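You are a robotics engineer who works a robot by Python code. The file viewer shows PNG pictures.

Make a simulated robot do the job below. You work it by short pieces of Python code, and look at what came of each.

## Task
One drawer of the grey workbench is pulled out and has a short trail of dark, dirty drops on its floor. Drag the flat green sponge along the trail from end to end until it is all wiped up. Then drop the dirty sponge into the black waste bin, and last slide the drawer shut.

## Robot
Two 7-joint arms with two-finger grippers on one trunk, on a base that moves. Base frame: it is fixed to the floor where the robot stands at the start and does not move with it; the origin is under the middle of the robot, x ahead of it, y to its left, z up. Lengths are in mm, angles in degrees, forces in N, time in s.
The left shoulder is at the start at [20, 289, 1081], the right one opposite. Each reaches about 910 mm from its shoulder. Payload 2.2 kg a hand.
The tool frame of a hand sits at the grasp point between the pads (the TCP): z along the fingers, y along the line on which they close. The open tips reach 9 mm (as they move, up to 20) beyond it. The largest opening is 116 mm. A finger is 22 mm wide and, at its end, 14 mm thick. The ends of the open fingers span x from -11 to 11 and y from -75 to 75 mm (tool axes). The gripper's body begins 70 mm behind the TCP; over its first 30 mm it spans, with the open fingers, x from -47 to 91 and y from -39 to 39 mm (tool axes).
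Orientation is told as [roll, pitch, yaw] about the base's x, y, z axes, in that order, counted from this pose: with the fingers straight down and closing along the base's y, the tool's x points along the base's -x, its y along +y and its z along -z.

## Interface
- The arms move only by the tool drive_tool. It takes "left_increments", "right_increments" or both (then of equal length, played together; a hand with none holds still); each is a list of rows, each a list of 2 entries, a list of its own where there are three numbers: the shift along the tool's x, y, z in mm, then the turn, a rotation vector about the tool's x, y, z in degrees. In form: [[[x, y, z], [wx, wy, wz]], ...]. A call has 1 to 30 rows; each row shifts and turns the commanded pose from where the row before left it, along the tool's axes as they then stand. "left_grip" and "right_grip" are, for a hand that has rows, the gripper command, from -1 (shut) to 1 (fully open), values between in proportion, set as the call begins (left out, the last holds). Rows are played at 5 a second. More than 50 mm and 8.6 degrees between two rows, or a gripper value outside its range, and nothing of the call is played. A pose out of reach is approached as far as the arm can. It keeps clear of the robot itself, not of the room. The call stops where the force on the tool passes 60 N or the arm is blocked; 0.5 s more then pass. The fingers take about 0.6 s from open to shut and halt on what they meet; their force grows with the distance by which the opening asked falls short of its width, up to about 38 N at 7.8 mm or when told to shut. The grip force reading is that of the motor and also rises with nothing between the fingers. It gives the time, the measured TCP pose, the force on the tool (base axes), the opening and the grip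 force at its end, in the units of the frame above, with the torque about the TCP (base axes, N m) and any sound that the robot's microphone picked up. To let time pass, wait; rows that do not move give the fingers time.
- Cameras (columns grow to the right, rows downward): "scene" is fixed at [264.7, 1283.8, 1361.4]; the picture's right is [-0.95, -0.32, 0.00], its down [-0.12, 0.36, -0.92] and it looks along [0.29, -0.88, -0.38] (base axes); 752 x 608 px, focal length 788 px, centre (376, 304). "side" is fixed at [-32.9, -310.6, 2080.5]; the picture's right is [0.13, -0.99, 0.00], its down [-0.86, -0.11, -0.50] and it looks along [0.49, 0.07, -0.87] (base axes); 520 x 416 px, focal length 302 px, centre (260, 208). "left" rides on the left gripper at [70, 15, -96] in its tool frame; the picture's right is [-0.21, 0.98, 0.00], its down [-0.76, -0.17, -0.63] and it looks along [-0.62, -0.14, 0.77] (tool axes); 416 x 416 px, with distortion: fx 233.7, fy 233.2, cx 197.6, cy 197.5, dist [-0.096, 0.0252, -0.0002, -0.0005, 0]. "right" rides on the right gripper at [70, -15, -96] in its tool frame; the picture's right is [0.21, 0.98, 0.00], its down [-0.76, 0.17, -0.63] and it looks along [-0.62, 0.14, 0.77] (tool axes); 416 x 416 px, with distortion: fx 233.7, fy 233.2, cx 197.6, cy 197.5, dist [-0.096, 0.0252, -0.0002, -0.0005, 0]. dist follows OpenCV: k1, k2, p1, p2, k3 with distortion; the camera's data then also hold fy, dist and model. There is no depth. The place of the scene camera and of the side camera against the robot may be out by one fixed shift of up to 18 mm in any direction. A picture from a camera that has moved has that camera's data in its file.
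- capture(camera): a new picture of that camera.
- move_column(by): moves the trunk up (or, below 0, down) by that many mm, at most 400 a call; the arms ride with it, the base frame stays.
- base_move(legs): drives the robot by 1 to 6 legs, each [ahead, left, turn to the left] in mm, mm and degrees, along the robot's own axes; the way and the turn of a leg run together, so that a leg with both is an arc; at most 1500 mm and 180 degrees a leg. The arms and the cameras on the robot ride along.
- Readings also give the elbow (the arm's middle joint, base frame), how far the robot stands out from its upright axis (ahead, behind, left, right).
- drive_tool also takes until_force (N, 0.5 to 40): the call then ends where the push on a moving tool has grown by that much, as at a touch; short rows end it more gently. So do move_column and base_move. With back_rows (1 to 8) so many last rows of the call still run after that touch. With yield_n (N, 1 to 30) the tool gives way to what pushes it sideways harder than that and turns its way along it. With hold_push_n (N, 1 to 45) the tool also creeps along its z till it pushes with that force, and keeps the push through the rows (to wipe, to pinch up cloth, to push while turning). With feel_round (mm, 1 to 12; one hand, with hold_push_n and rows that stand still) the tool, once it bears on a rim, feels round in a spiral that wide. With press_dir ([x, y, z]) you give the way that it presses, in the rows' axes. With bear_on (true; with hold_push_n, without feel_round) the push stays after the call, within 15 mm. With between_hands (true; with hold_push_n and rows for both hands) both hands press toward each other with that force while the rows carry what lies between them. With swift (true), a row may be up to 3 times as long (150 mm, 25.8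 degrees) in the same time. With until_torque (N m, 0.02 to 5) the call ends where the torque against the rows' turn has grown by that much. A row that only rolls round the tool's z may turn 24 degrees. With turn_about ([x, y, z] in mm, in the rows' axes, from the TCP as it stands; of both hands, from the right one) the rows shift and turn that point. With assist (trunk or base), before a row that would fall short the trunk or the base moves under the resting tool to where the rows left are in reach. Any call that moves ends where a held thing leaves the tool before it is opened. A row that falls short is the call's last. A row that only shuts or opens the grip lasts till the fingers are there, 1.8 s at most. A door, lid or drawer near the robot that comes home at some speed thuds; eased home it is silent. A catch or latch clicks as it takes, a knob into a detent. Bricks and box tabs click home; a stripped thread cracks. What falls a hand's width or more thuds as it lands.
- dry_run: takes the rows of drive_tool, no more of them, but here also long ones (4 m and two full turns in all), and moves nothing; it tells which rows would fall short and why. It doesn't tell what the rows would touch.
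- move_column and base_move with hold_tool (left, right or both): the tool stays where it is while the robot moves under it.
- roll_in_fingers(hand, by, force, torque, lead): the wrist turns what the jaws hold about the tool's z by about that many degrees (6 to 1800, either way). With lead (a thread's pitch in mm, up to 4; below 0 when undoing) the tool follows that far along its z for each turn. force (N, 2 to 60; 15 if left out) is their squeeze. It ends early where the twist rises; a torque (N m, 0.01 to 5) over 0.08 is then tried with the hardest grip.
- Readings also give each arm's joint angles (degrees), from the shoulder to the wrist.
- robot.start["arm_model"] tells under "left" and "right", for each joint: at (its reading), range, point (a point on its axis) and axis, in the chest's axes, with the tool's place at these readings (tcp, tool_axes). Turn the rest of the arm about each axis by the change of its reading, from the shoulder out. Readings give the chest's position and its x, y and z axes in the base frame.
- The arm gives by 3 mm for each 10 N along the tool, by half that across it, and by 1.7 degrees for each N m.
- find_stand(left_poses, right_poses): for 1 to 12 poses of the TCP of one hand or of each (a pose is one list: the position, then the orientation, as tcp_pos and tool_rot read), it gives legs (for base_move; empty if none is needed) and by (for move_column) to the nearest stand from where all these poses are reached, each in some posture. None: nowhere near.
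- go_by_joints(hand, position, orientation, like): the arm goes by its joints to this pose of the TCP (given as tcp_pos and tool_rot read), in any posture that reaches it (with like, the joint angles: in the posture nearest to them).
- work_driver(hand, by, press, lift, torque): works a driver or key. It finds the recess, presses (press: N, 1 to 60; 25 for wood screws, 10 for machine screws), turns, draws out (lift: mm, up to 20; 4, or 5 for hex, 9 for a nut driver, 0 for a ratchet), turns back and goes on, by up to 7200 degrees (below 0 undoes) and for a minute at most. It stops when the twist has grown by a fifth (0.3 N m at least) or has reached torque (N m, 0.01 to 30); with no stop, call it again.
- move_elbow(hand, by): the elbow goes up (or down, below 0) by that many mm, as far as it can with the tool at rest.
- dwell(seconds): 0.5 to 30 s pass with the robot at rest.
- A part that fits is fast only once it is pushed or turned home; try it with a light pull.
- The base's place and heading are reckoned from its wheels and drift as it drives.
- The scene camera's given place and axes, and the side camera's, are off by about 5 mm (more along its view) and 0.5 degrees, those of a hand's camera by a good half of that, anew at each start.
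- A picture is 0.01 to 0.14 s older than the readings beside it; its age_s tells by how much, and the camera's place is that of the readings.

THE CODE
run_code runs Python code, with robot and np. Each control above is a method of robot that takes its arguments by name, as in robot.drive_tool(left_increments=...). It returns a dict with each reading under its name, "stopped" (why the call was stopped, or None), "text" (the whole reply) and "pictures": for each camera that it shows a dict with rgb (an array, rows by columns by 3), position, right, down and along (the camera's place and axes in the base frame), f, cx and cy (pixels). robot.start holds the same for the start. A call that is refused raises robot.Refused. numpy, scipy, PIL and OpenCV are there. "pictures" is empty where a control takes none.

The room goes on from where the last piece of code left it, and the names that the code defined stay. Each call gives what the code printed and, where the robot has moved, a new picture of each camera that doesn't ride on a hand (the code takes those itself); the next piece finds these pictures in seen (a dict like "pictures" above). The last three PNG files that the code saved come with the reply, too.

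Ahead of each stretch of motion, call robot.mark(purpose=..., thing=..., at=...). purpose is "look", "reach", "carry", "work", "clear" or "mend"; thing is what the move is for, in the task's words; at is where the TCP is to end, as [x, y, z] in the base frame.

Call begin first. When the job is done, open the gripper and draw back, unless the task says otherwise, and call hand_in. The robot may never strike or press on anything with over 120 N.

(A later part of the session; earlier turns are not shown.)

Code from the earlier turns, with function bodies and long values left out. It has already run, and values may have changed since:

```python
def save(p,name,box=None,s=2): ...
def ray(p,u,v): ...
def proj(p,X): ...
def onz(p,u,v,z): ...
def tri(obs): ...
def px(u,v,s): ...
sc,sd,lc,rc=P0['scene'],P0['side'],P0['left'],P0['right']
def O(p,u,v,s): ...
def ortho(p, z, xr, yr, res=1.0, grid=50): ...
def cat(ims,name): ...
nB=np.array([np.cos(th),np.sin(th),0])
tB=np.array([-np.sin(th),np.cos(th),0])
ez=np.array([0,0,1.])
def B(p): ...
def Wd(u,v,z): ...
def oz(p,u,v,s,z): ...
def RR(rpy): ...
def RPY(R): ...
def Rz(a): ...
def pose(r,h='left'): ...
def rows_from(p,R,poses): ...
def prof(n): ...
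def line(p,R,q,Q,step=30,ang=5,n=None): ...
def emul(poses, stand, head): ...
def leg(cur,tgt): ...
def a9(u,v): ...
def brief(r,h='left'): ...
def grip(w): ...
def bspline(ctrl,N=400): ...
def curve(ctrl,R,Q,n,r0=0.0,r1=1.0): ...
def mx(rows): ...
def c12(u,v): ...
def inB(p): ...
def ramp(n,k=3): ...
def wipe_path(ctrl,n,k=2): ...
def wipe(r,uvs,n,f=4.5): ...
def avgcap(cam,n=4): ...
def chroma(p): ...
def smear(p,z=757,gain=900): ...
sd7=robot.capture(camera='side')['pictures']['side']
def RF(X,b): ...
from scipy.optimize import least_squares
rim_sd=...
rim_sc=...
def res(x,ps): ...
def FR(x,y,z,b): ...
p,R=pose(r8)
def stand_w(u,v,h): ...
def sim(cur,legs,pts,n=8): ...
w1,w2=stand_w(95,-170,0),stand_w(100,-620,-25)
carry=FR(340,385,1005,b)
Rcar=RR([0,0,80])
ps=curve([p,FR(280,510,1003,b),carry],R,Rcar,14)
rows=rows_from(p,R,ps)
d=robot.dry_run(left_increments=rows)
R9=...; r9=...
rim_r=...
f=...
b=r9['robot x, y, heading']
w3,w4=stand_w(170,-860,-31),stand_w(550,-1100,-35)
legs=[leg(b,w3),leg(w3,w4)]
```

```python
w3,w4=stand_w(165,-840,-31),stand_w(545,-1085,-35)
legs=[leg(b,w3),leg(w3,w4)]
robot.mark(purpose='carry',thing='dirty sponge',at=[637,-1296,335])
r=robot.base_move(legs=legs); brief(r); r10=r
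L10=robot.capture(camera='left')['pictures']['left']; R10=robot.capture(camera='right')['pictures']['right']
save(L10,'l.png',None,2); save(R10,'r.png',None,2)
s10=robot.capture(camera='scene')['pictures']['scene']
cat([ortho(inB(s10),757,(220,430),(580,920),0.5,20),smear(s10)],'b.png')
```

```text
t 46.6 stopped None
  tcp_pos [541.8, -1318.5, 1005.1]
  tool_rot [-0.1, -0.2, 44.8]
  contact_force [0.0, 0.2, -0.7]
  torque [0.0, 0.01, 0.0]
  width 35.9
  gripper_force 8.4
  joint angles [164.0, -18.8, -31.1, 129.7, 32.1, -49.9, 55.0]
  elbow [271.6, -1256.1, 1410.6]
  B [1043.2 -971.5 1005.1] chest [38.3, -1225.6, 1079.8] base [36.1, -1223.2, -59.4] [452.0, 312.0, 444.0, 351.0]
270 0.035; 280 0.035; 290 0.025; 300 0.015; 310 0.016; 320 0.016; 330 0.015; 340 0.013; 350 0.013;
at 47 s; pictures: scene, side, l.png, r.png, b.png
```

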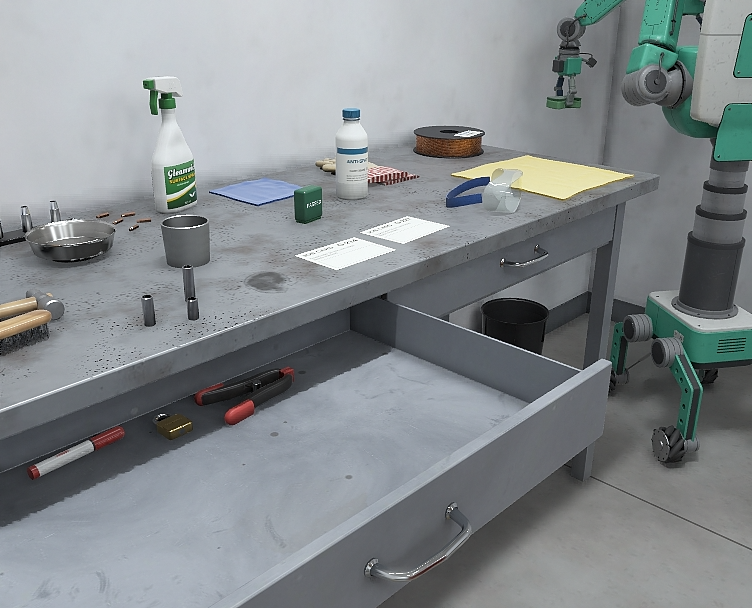

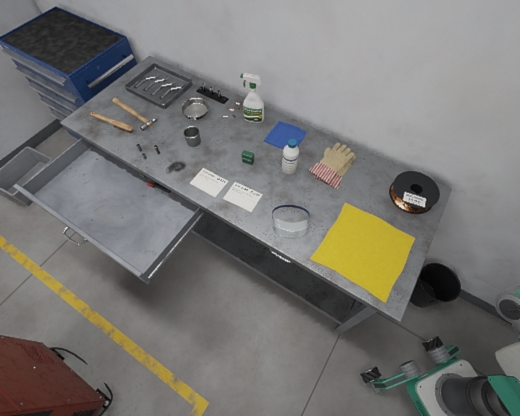

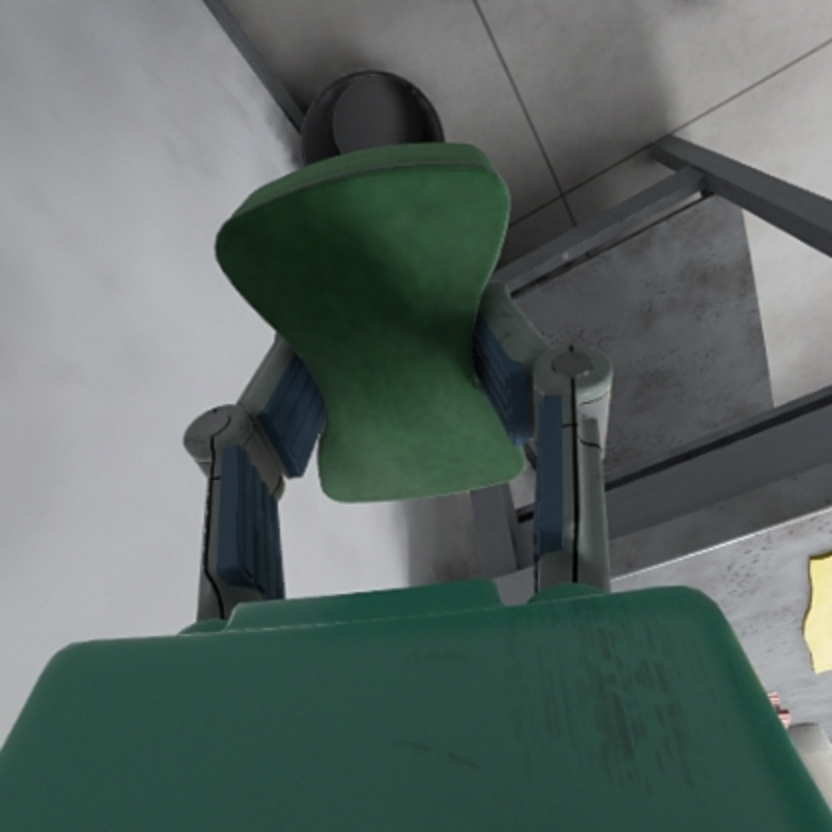

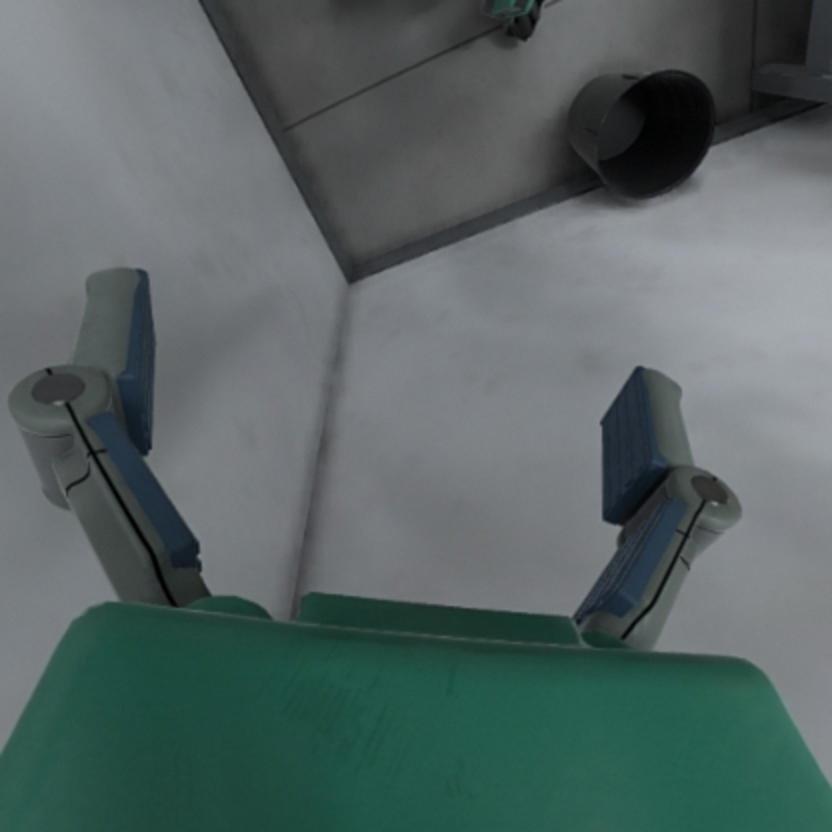

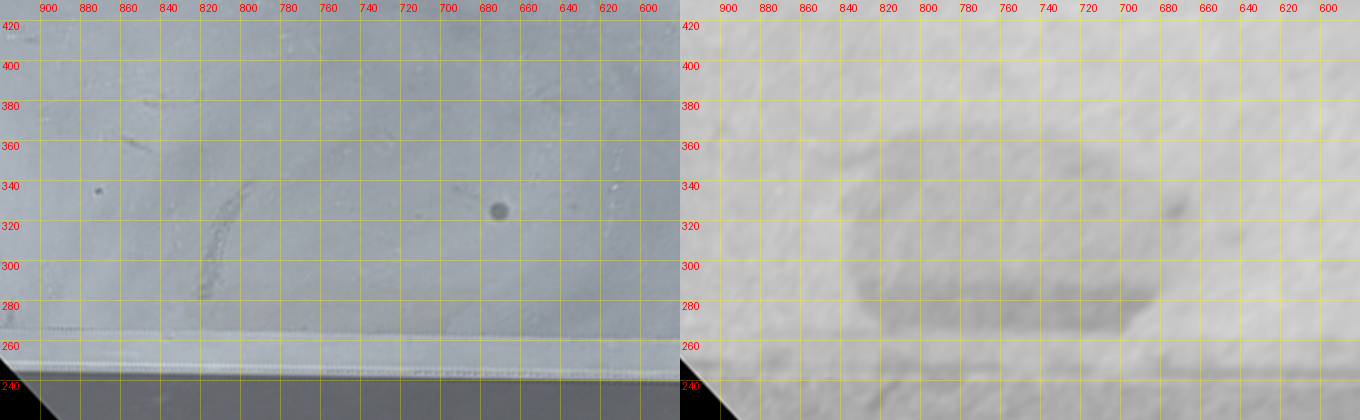

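```python
rim_l=[px(u,v,2) for u,v in [(302,160),(301,130),(312,102),(335,79),(370,68),(400,76),(425,96),(441,122),(445,140)]]
rim_r2=[px(u,v,2) for u,v in [(597,150),(602,120),(620,93),(645,75),(670,69),(698,78),(713,100),(715,128),(706,157),(685,183),(660,196),(635,200),(610,187)]]
f=least_squares(res,[620,-1310,280,120],args=([(L10,rim_l,0),(R10,rim_r2,0)],)); print(f.x,B(f.x[:3]),np.std(f.fun))
print('wall',B(oz(R10,355,262,2,0)),B(oz(R10,575,177,2,0)),B(oz(L10,222,0,2,0)))
binc=f.x.copy()
p,R=pose(r10)
drop=np.array([binc[0],binc[1],binc[2]+40])-12*nB
Rd=RR([0,0,5])
ps=curve([p,p*0.55+drop*0.45+[0,0,0],drop+[0,0,130],drop],R,Rd,24,0,0.7)
rows=rows_from(p,R,ps); print(mx(rows),drop,B(drop))
d=robot.dry_run(left_increments=rows); print(d['text'])
if 'every row' in d['text'] and np.linalg.norm(binc[:3]-[637,-1296,280])<35:
    robot.mark(purpose='carry',thing='dirty sponge',at=[float(a) for a in drop])
    r=robot.drive_tool(left_increments=rows); brief(r); r11=r
    L11=robot.capture(camera='left')['pictures']['left']; R11=robot.capture(camera='right')['pictures']['right']
    save(L11,'l.png',None,2); save(R11,'r.png',(236,0,416,150),6)
```

```text
[  642.7 -1299.5   268.3   120. ] [1126.9 -912.1  268.3] 1.9861883557457347
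wall [ 1241.9 -1644.3     0. ] [ 1237.8 -1011.2     0. ] [ 1249.3 -1256.7     0. ]
(np.float64(46.690673910024174), np.float64(3.7743351487178596)) [  631.8 -1294.5   308.3] [1114.9 -912.1  308.3]
every row is in reach
t 52.4 stopped None
  tcp_pos [634.6, -1295.8, 307.1]
  tool_rot [-0.1, 0.2, 5.5]
  contact_force [-0.4, 0.1, -0.2]
  torque [-0.04, -0.02, 0.01]
  width 35.9
  gripper_force 8.4
  joint angles [48.8, 19.0, 7.8, 35.2, 22.5, -17.1, 23.8]
  elbow [516.5, -1241.8, 828.6]
  B [1118.  -912.1  307.1] chest [40.7, -1226.6, 1079.6] base [35.9, -1222.9, -59.4] [454.0, 311.0, 534.0, 350.0]
  * left joints allow a turn about the tool's z of: [230.0, -160.0]
at 52 s; pictures: scene, side, l.png, r.png
```

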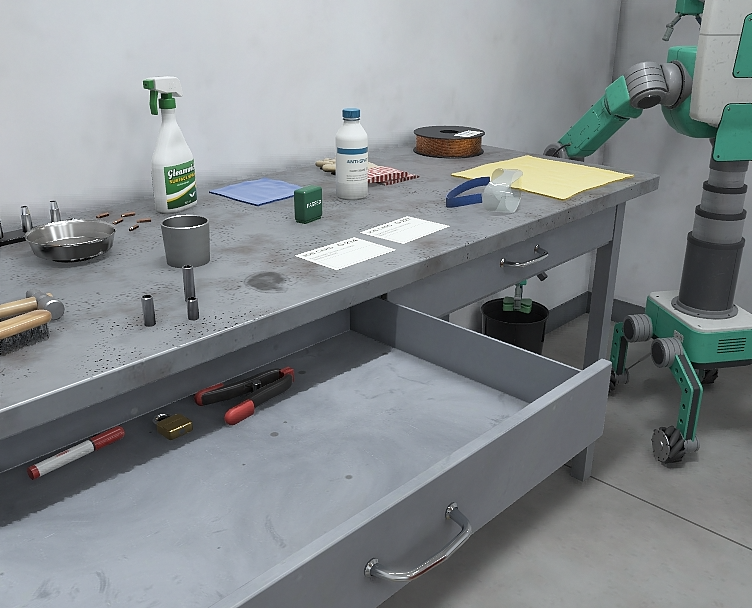

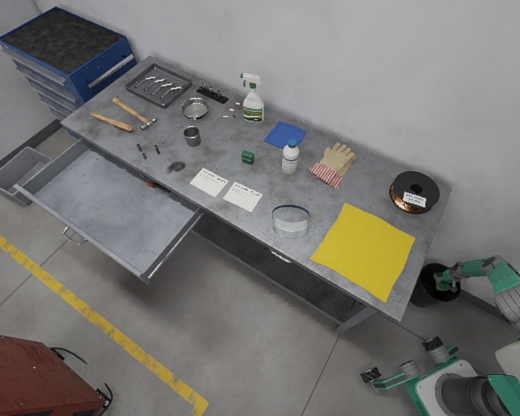

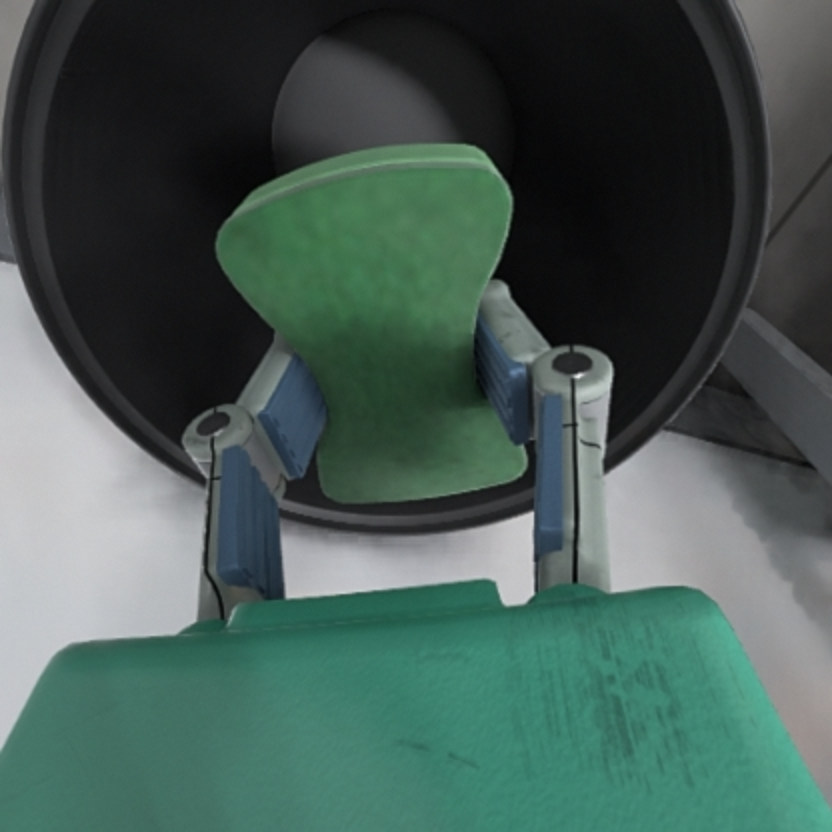

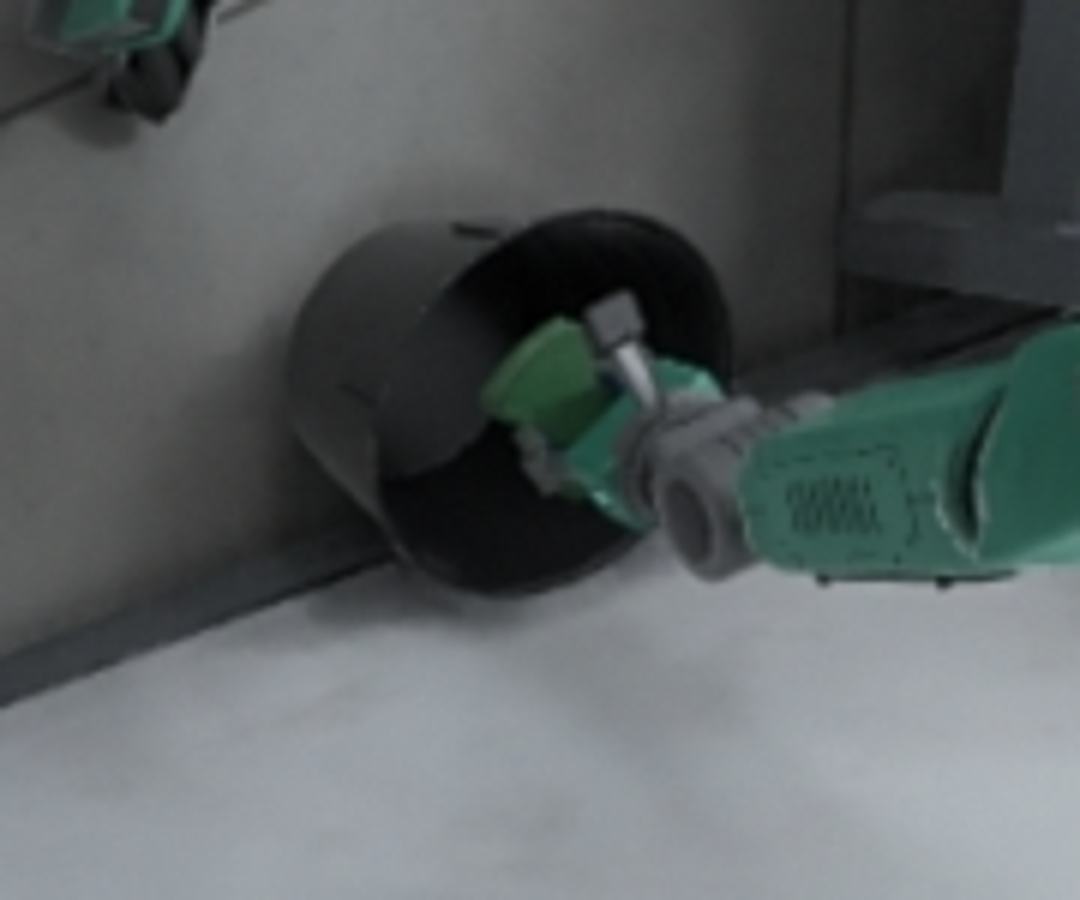

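```python
robot.mark(purpose='clear',thing='dirty sponge',at=[float(a) for a in drop])
r=robot.drive_tool(left_increments=[[[0,0,0],[0,0,0]]],left_grip=grip(95)); brief(r); r12=r
L12=robot.capture(camera='left')['pictures']['left']
save(L12,'l.png',None,2)
s12=robot.capture(camera='scene')['pictures']['scene']
save(s12,'a.png',(340,480,500,600),7)
sd12=robot.capture(camera='side')['pictures']['side']
save(sd12,'b.png',(0,130,220,300),6)
print('handle',B(tri([O(sc,790,1153,2),O(lc,817,163,2.5)])[0]),B(tri([O(sc,936,1062,2),O(lc,700,126,2.5)])[0]))
for z in (795,800): print(B(oz(lc,762,133,2.5,z)),B(oz(lc,808,210,2.5,z)),B(oz(lc,664,167,2.5,z)),B(oz(lc,700,126,2.5,z)),B(oz(lc,817,163,2.5,z)))
print('other handle',B(oz(sc,1007,526,2,805)),B(oz(sc,1076,500,2,805)),'this',B(oz(sc,742,1137,2,805)),B(oz(sc,903,1021,2,805)))
```

```text
t 53.6 stopped None
  tcp_pos [633.0, -1296.1, 306.6]
  tool_rot [0.1, -0.1, 5.0]
  contact_force [0.1, 1.2, 0.6]
  torque [0.0, -0.02, -0.03]
  width 93.5
  gripper_force 0.0
  joint angles [49.0, 18.7, 7.4, 35.6, 22.3, -16.6, 23.9]
  elbow [513.3, -1242.7, 828.9]
  B [1116.7 -913.   306.6] chest [40.6, -1226.7, 1079.6] base [35.9, -1222.9, -59.4] [454.0, 311.0, 532.0, 350.0]
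  * left joints allow a turn about the tool's z of: [230.0, -160.0]
  * heard: thud
handle [116.1 805.2 803.6] [110.3 701.2 805.3]
[103.9 753.8 795. ] [146.2 817.8 795. ] [145.3 688.8 795. ] [111.4 705.  795. ] [112.1 806.8 795. ]
[103.9 751.7 800. ] [145.7 815.1 800. ] [144.8 687.3 800. ] [111.3 703.4 800. ] [112.  804.2 800. ]
other handle [584.5 -50.  805. ] [ 578.6 -173.6  805. ] this [145.8 815.7 805. ] [144.9 684.8 805. ]
at 54 s; pictures: scene, side, l.png, a.png, b.png
```

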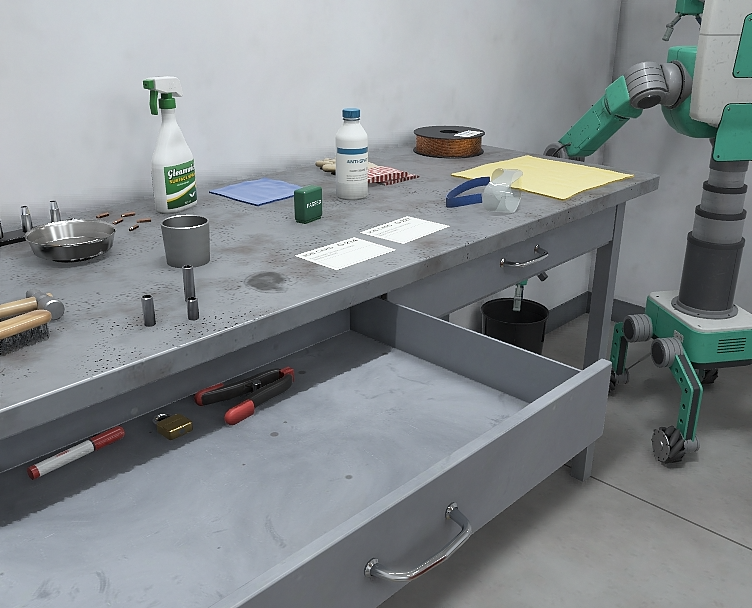

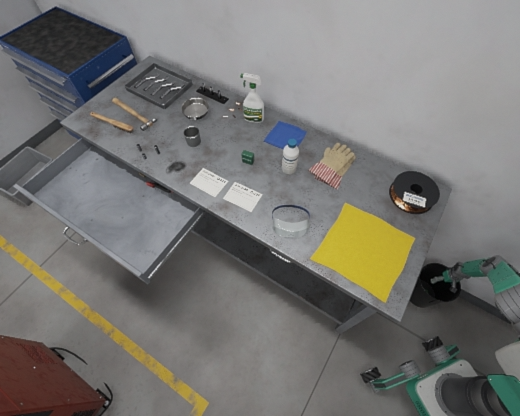

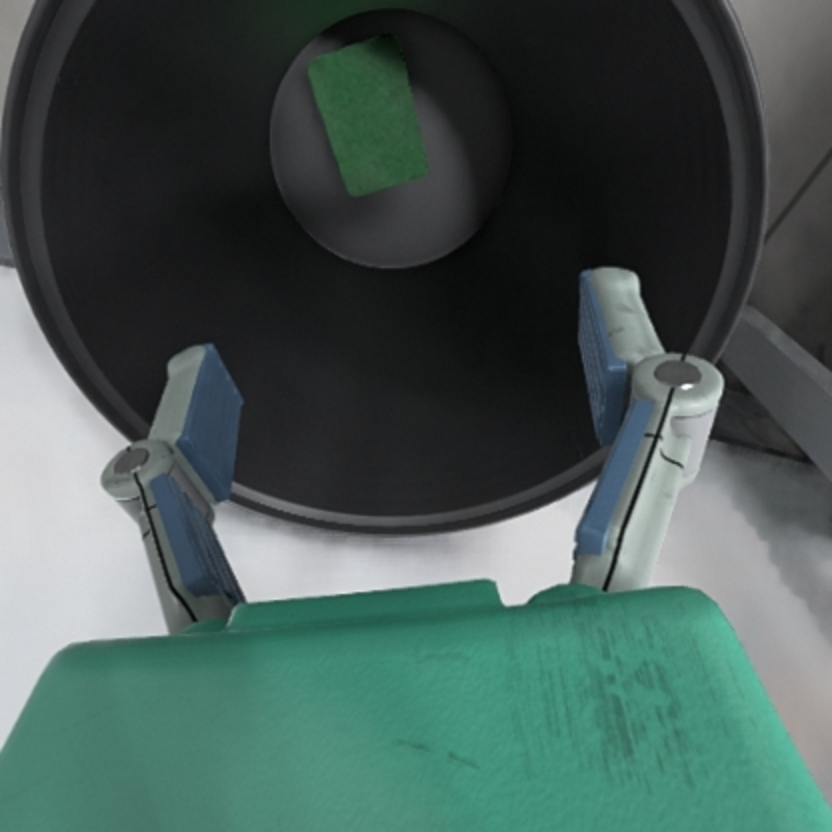

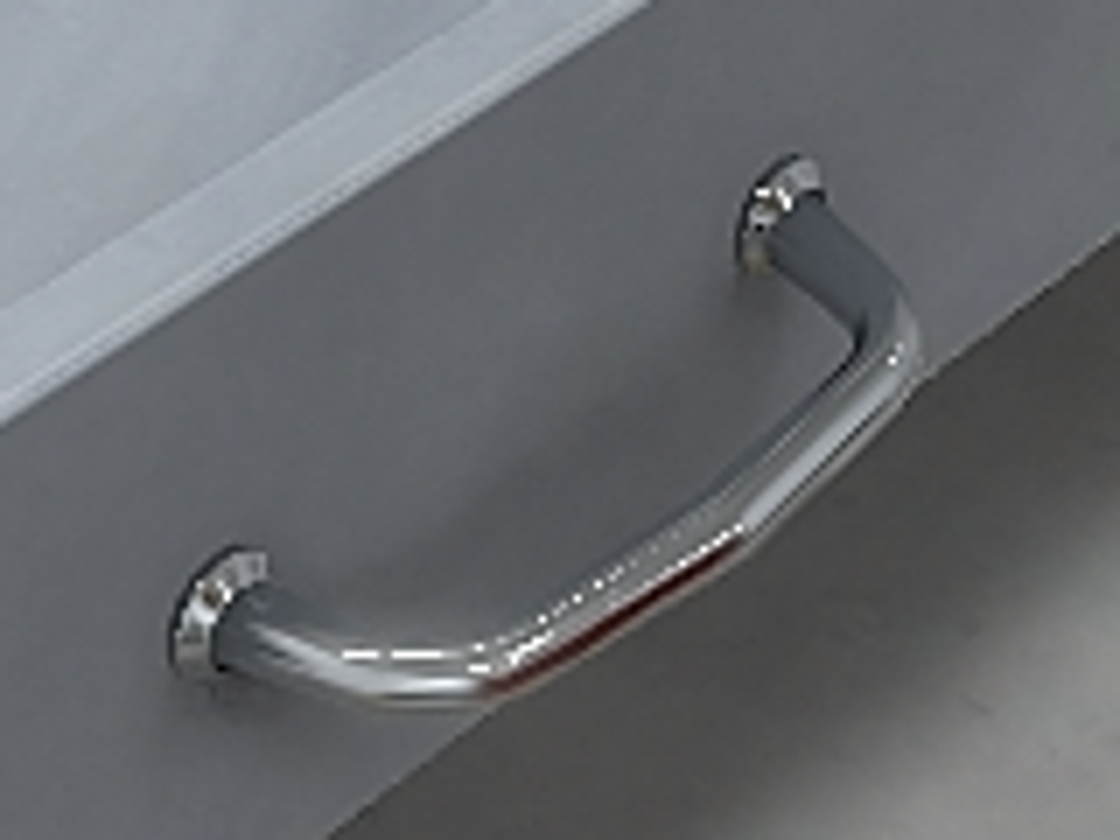

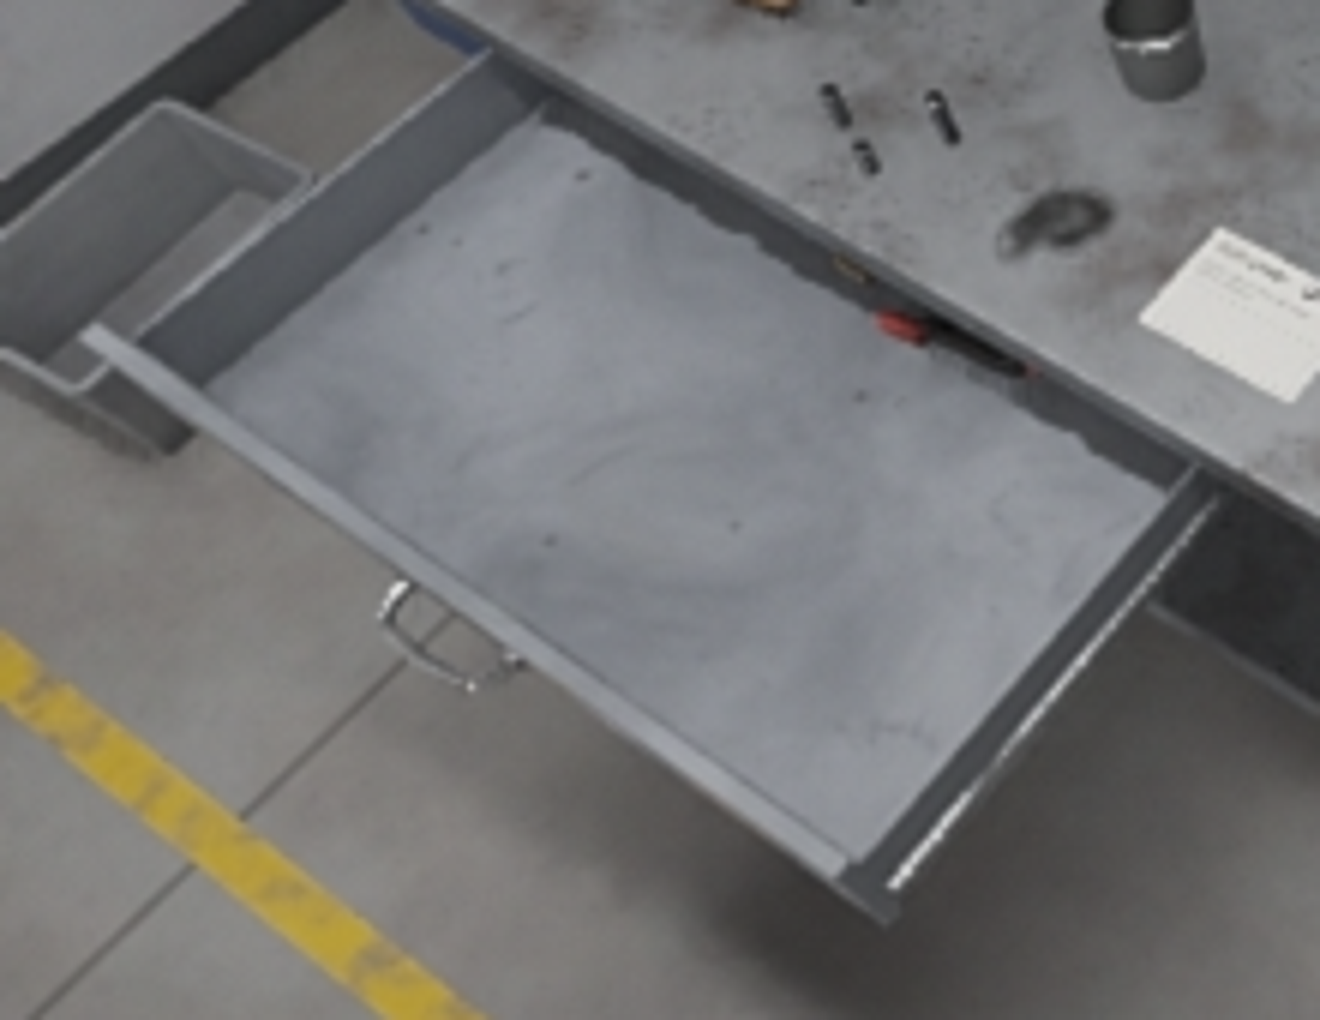

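```python
b=r12['robot x, y, heading']; p,R=pose(r12)
def Rpush(dn=15,yaw=0):
    a=np.radians(dn); z=np.cos(a)*nB-np.sin(a)*ez; y=tB; return Rz(yaw)@np.stack([np.cross(y,z),y,z],1)
def E(q,Q,bb): return FR(*RF(q,bb),b),Rz(b[2]-bb[2])@Q
trav=(FR(320,440,1000,b),Rz(b[2])@RR([0,0,0]))
ps=curve([p,p+[0,0,150],trav[0]*0.6+p*0.4+[0,0,60],trav[0]],R,trav[1],24,0.1,1)
print(mx(rows_from(p,R,ps)),robot.dry_run(left_increments=rows_from(p,R,ps))['text'])
for st_ in [(0,0,24),(20,0,20),(-40,0,15)]:
  bb=stand_w(*st_)
  for yaw in (0,15):
    Rp=Rpush(15,yaw)
    a=E(Wd(80,620,800),Rp,bb)
    tg=ps[3::4]+line(*trav,*a,n=8)+[E(Wd(u,620,790),Rp,bb) for u in (125,250,350,450,570)]
    print(st_,yaw,B(FR(320,440,1000,bb)),robot.dry_run(left_increments=rows_from(p,R,tg))['text'])
```

```text
(np.float64(46.2141460134224), np.float64(4.750022190763145)) every row is in reach
(0, 0, 24) 0 [ 113.4  532.1 1000. ] left hand would fall short: row 17, 18, 19 (row 17: joint 1 at its end (1 is at the shoulder); short by 44.0 mm and 0.0 degrees; another posture of the arm reaches the last pose; with assist the robot looks for a place from which the rows are in reach)
(0, 0, 24) 15 [ 113.4  532.1 1000. ] left hand would fall short: row 10, 14 (row 10: joint 4 at its end (1 is at the shoulder); short by 10.0 mm and 4.0 degrees; another posture of the arm reaches the last pose; with assist the robot looks for a place from which the rows are in reach)
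(20, 0, 20) 0 [ 170.2  522.9 1000. ] left hand would fall short: row 18, 19 (row 18: joint 1 at its end (1 is at the shoulder); short by 94.0 mm and 0.0 degrees; another posture of the arm reaches the last pose; with assist the robot looks for a place from which the rows are in reach)
(20, 0, 20) 15 [ 170.2  522.9 1000. ] left hand would fall short: row 10, 11, 12, 13, 14, 15 (row 10: joint 1, 4 at its end (1 is at the shoulder); short by 35.0 mm and 11.0 degrees; another posture of the arm reaches the last pose; with assist the robot looks for a place from which the rows are in reach)
(-40, 0, 15) 0 [ 155.2  507.8 1000. ] left hand would fall short: row 18, 19 (row 18: joint 1 at its end (1 is at the shoulder); short by 100.0 mm and 0.0 degrees; another posture of the arm reaches the last pose; with assist the robot looks for a place from which the rows are in reach)
(-40, 0, 15) 15 [ 155.2  507.8 1000. ] left hand would fall short: row 10, 11, 12, 13, 14, 15 (row 10: joint 1, 4 at its end (1 is at the shoulder); short by 38.0 mm and 12.0 degrees; another posture of the arm reaches the last pose; with assist the robot looks for a place from which the rows are in reach)
at 54 s; pictures: scene, side
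```

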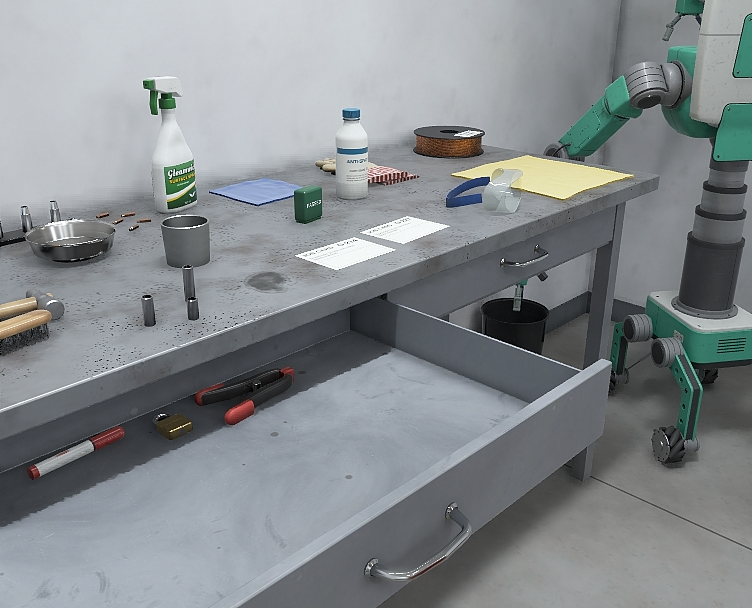

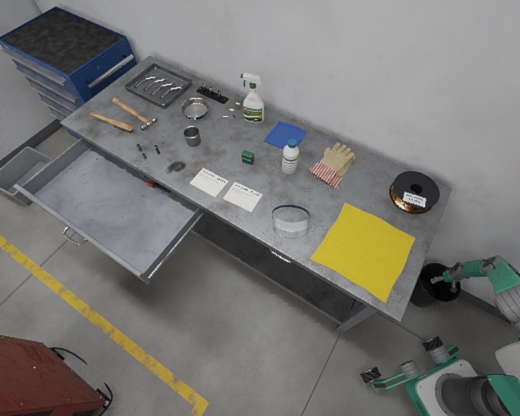

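```python
trav=(FR(360,400,1000,b),Rz(b[2])@RR([0,0,20]))
ps=curve([p,p+[0,0,150],trav[0]*0.6+p*0.4+[0,0,60],trav[0]],R,trav[1],24,0.1,1)
print(mx(rows_from(p,R,ps)),robot.dry_run(left_increments=rows_from(p,R,ps))['text'])
for st_ in [(0,-60,24),(20,-40,35),(60,0,45),(30,-80,30)]:
  bb=stand_w(*st_)
  for yaw in (10,25):
    Rp=Rpush(15,yaw)
    a=E(Wd(70,620,800),Rp,bb)
    tg=ps[3::4]+line(*trav,*a,n=8)+[E(Wd(u,620,790),Rp,bb) for u in (125,190,250,300,350,400,450,510,575)]
    print(st_,yaw,B(FR(360,400,1000,bb)),robot.dry_run(left_increments=rows_from(p,R,tg))['text'])
```

```text
(np.float64(46.337462360802846), np.float64(3.2748707441131457)) every row is in reach
(0, -60, 24) 10 [ 166.2  451.8 1000. ] every row is in reach
(0, -60, 24) 25 [ 166.2  451.8 1000. ] left hand would fall short: row 18, 19, 20, 21, 22, 23 (row 18: joint 1, 5 at its end (1 is at the shoulder); short by 7.0 mm and 0.0 degrees; another posture of the arm reaches the last pose; with assist the robot looks for a place from which the rows are in reach)
(20, -40, 35) 10 [  85.5  494.1 1000. ] every row is in reach
(20, -40, 35) 25 [  85.5  494.1 1000. ] every row is in reach
(60, 0, 45) 10 [  31.7  537.4 1000. ] every row is in reach
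(60, 0, 45) 25 [  31.7  537.4 1000. ] left hand would fall short: row 16, 17, 18, 19, 20, 21, 22, 23 (row 16: joint 1, 7 at its end (1 is at the shoulder); short by 22.0 mm and 0.0 degrees; another posture of the arm reaches the last pose; with assist the robot looks for a place from which the rows are in reach)
(30, -80, 30) 10 [ 141.8  446.4 1000. ] every row is in reach
(30, -80, 30) 25 [ 141.8  446.4 1000. ] left hand would fall short: row 18, 19, 20, 21, 22, 23 (row 18: joint 1 at its end (1 is at the shoulder); short by 44.0 mm and 0.0 degrees; another posture of the arm reaches the last pose; with assist the robot looks for a place from which the rows are in reach)
at 54 s; pictures: scene, side
```

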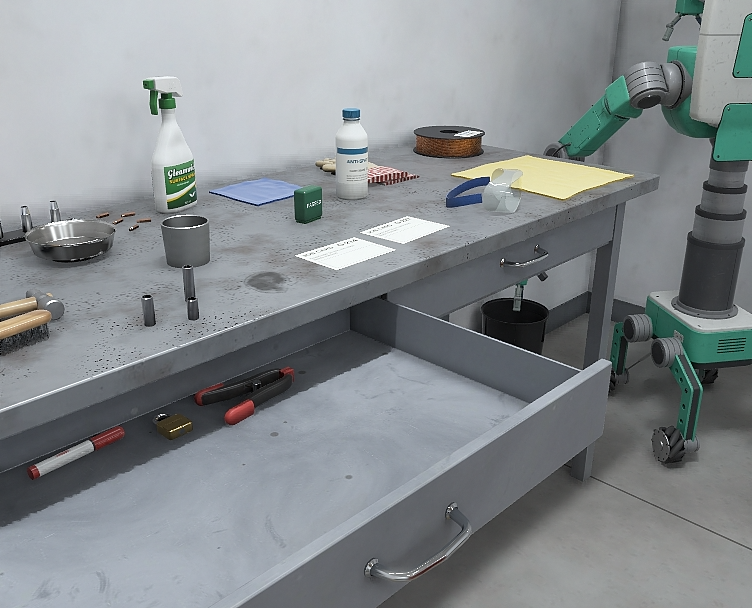

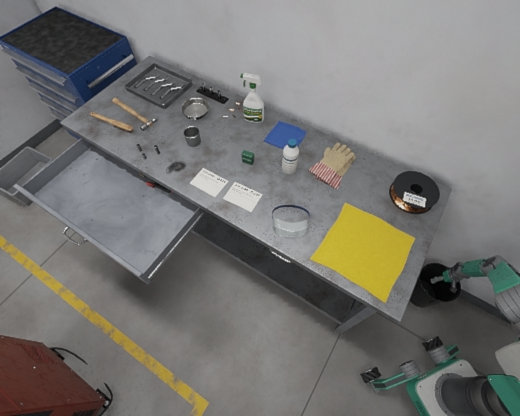

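```python
robot.mark(purpose='clear',thing='black waste bin',at=[float(a) for a in trav[0]])
r=robot.drive_tool(left_increments=rows_from(p,R,ps),left_grip=-1); brief(r); r13=r
R13=robot.capture(camera='right')['pictures']['right']; L13=robot.capture(camera='left')['pictures']['left']
save(L13,'l.png',None,2)
b=r13['robot x, y, heading']; p,R=pose(r13)
for st_ in [(20,-50,35),(30,-40,33),(10,-60,37)]:
  bb=stand_w(*st_)
  for yaw in (0,10):
    Rp=Rpush(15,yaw)
    a=E(Wd(70,620,800),Rp,bb)
    tg=line(p,R,*a,n=14)+[E(Wd(u,620,788),Rp,bb) for u in np.linspace(110,575,16)]
    print(st_,yaw,robot.dry_run(left_increments=rows_from(p,R,tg))['text'])
ws=[stand_w(165,-840,-31),stand_w(75,-560,-12),stand_w(20,-50,35)]
legs=[leg(b,ws[0]),leg(ws[0],ws[1]),leg(ws[1],ws[2])]; print(legs)
sim(b,legs,[(0,0),(309,240),(309,-240),(-309,240),(-309,-240),(360,400)])
```

```text
t 59.5 stopped None
  tcp_pos [563.2, -1325.9, 1002.1]
  tool_rot [0.0, 0.2, -39.1]
  contact_force [-0.3, 0.2, 0.3]
  torque [0.01, 0.03, 0.02]
  width 0.0
  gripper_force 29.5
  joint angles [169.9, 2.4, -18.5, 126.1, 1.4, -43.5, 0.6]
  elbow [362.2, -1160.3, 1434.4]
  B [1065.7 -969.2 1002.1] chest [41.0, -1226.7, 1078.9] base [35.9, -1222.9, -59.4] [454.0, 312.0, 451.0, 351.0]
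  * left joints allow a turn about the tool's z of: [170.0, -100.0]
(20, -50, 35) 0 every row is in reach
(20, -50, 35) 10 left hand would fall short: row 6 (row 6: joint 1 at its end (1 is at the shoulder); short by 4.0 mm and 2.0 degrees; another posture of the arm reaches the last pose; with assist the robot looks for a place from which the rows are in reach)
(30, -40, 33) 0 every row is in reach
(30, -40, 33) 10 every row is in reach
(10, -60, 37) 0 left hand would fall short: row 30 (row 30: the arm is stretched; short by 20.0 mm and 0.0 degrees; the last pose is in reach with the trunk moved by -50.0 mm; with assist the robot looks for a place from which the rows are in reach)
(10, -60, 37) 10 every row is in reach
[[-457.0321108502874, 9.694767649837347, 3.6999999999999957], [-187.21455466058947, 228.57770236979644, 19.0], [49.14823691711891, 525.3324473571214, 47.0]]
-34 [array([  451., -1030.]), array([  841., -1002.]), array([  574., -1401.]), array([ 327., -658.]), array([   60., -1057.]), array([ 972., -897.])]
-33 [array([ 356., -965.]), array([ 746., -931.]), array([  486., -1334.]), array([ 227., -596.]), array([ -33., -999.]), array([ 876., -824.])]
-32 [array([ 261., -902.]), array([ 650., -861.]), array([  397., -1269.]), array([ 126., -535.]), array([-128., -942.]), array([ 778., -753.])]
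-31 [array([ 165., -840.]), array([ 553., -793.]), array([  306., -1205.]), array([  24., -475.]), array([-223., -887.]), array([ 680., -683.])]
-26 [array([ 151., -767.]), array([ 535., -689.]), array([  322., -1119.]), array([ -20., -416.]), array([-232., -846.]), array([ 651., -568.])]
-22 [array([ 132., -696.]), array([ 507., -586.]), array([  331., -1033.]), array([ -68., -360.]), array([-244., -806.]), array([ 613., -456.])]
-17 [array([ 106., -627.]), array([ 471., -486.]), array([ 333., -946.]), array([-121., -308.]), array([-259., -768.]), array([ 566., -348.])]
-12 [array([  75., -560.]), array([ 427., -389.]), array([ 327., -859.]), array([-177., -261.]), array([-277., -731.]), array([ 510., -244.])]
0 [array([ 101., -431.]), array([ 411., -192.]), array([ 409., -672.]), array([-207., -190.]), array([-209., -670.]), array([463., -33.])]
11 [array([ 101., -299.]), array([355.,  -2.]), array([ 451., -473.]), array([-250., -126.]), array([-154., -596.]), array([374., 164.])]
23 [array([  73., -170.]), array([262., 172.]), array([ 452., -269.]), array([-306.,  -72.]), array([-116., -513.]), array([246., 339.])]
35 [array([ 20., -50.]), array([135., 324.]), array([411., -69.]), array([-371.,  -31.]), array([ -95., -424.]), array([ 85., 484.])]
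at 60 s; pictures: scene, side, l.png
```

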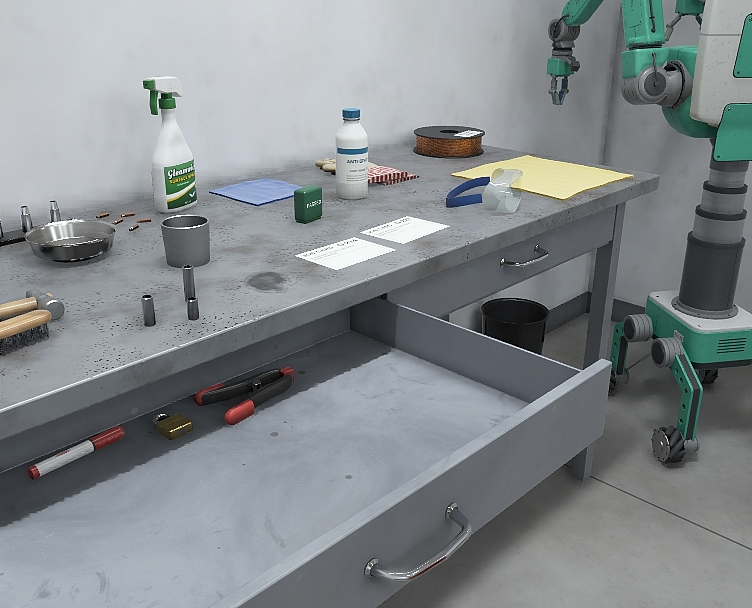

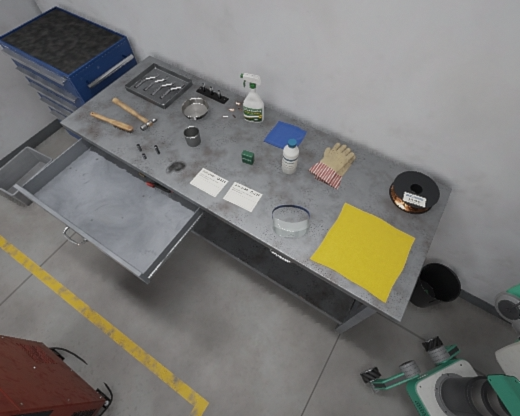

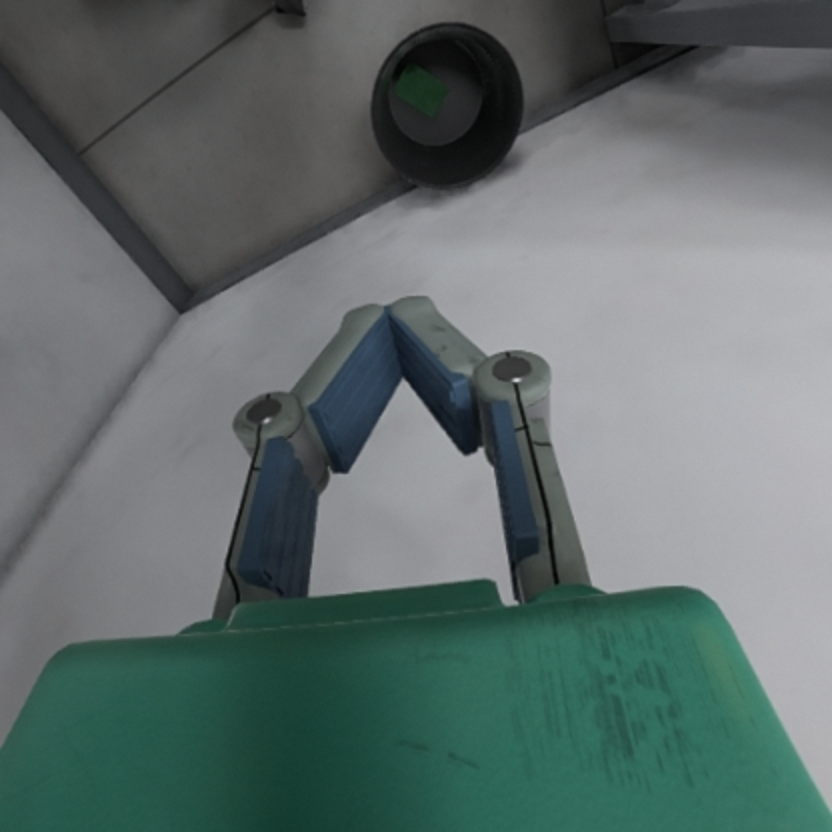

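```python
ws=[stand_w(140,-825,-31),stand_w(60,-540,-12),stand_w(30,-45,33)]
legs=[leg(b,ws[0]),leg(ws[0],ws[1]),leg(ws[1],ws[2])]
robot.mark(purpose='reach',thing='drawer',at=[float(a) for a in Wd(120,620,790)])
r=robot.base_move(legs=legs); brief(r); r14=r
R14=robot.capture(camera='right')['pictures']['right']; L14=robot.capture(camera='left')['pictures']['left']
save(L14,'l.png',None,2.5); save(R14,'r.png',None,2.5)
cat([ortho(inB(p_),z,(60,420),(560,880),0.6,20) for p_,z in ((L14,750),(R14,750),(L14,800))],'a.png')
```

```text
t 67.2 stopped None
  tcp_pos [316.8, 389.6, 1001.1]
  tool_rot [-0.2, 0.2, 27.3]
  contact_force [-0.1, 0.1, -0.5]
  torque [0.0, -0.01, -0.02]
  width 0.0
  gripper_force 29.9
  joint angles [169.8, 2.5, -18.5, 126.1, 1.4, -43.5, 0.6]
  elbow [86.0, 273.9, 1433.7]
  B [ 125.   486.3 1001.1] chest [15.6, -50.1, 1079.5] base [14.1, -50.6, 7.2] [453.0, 301.0, 452.0, 350.0]
at 67 s; pictures: scene, side, l.png, r.png, a.png
```

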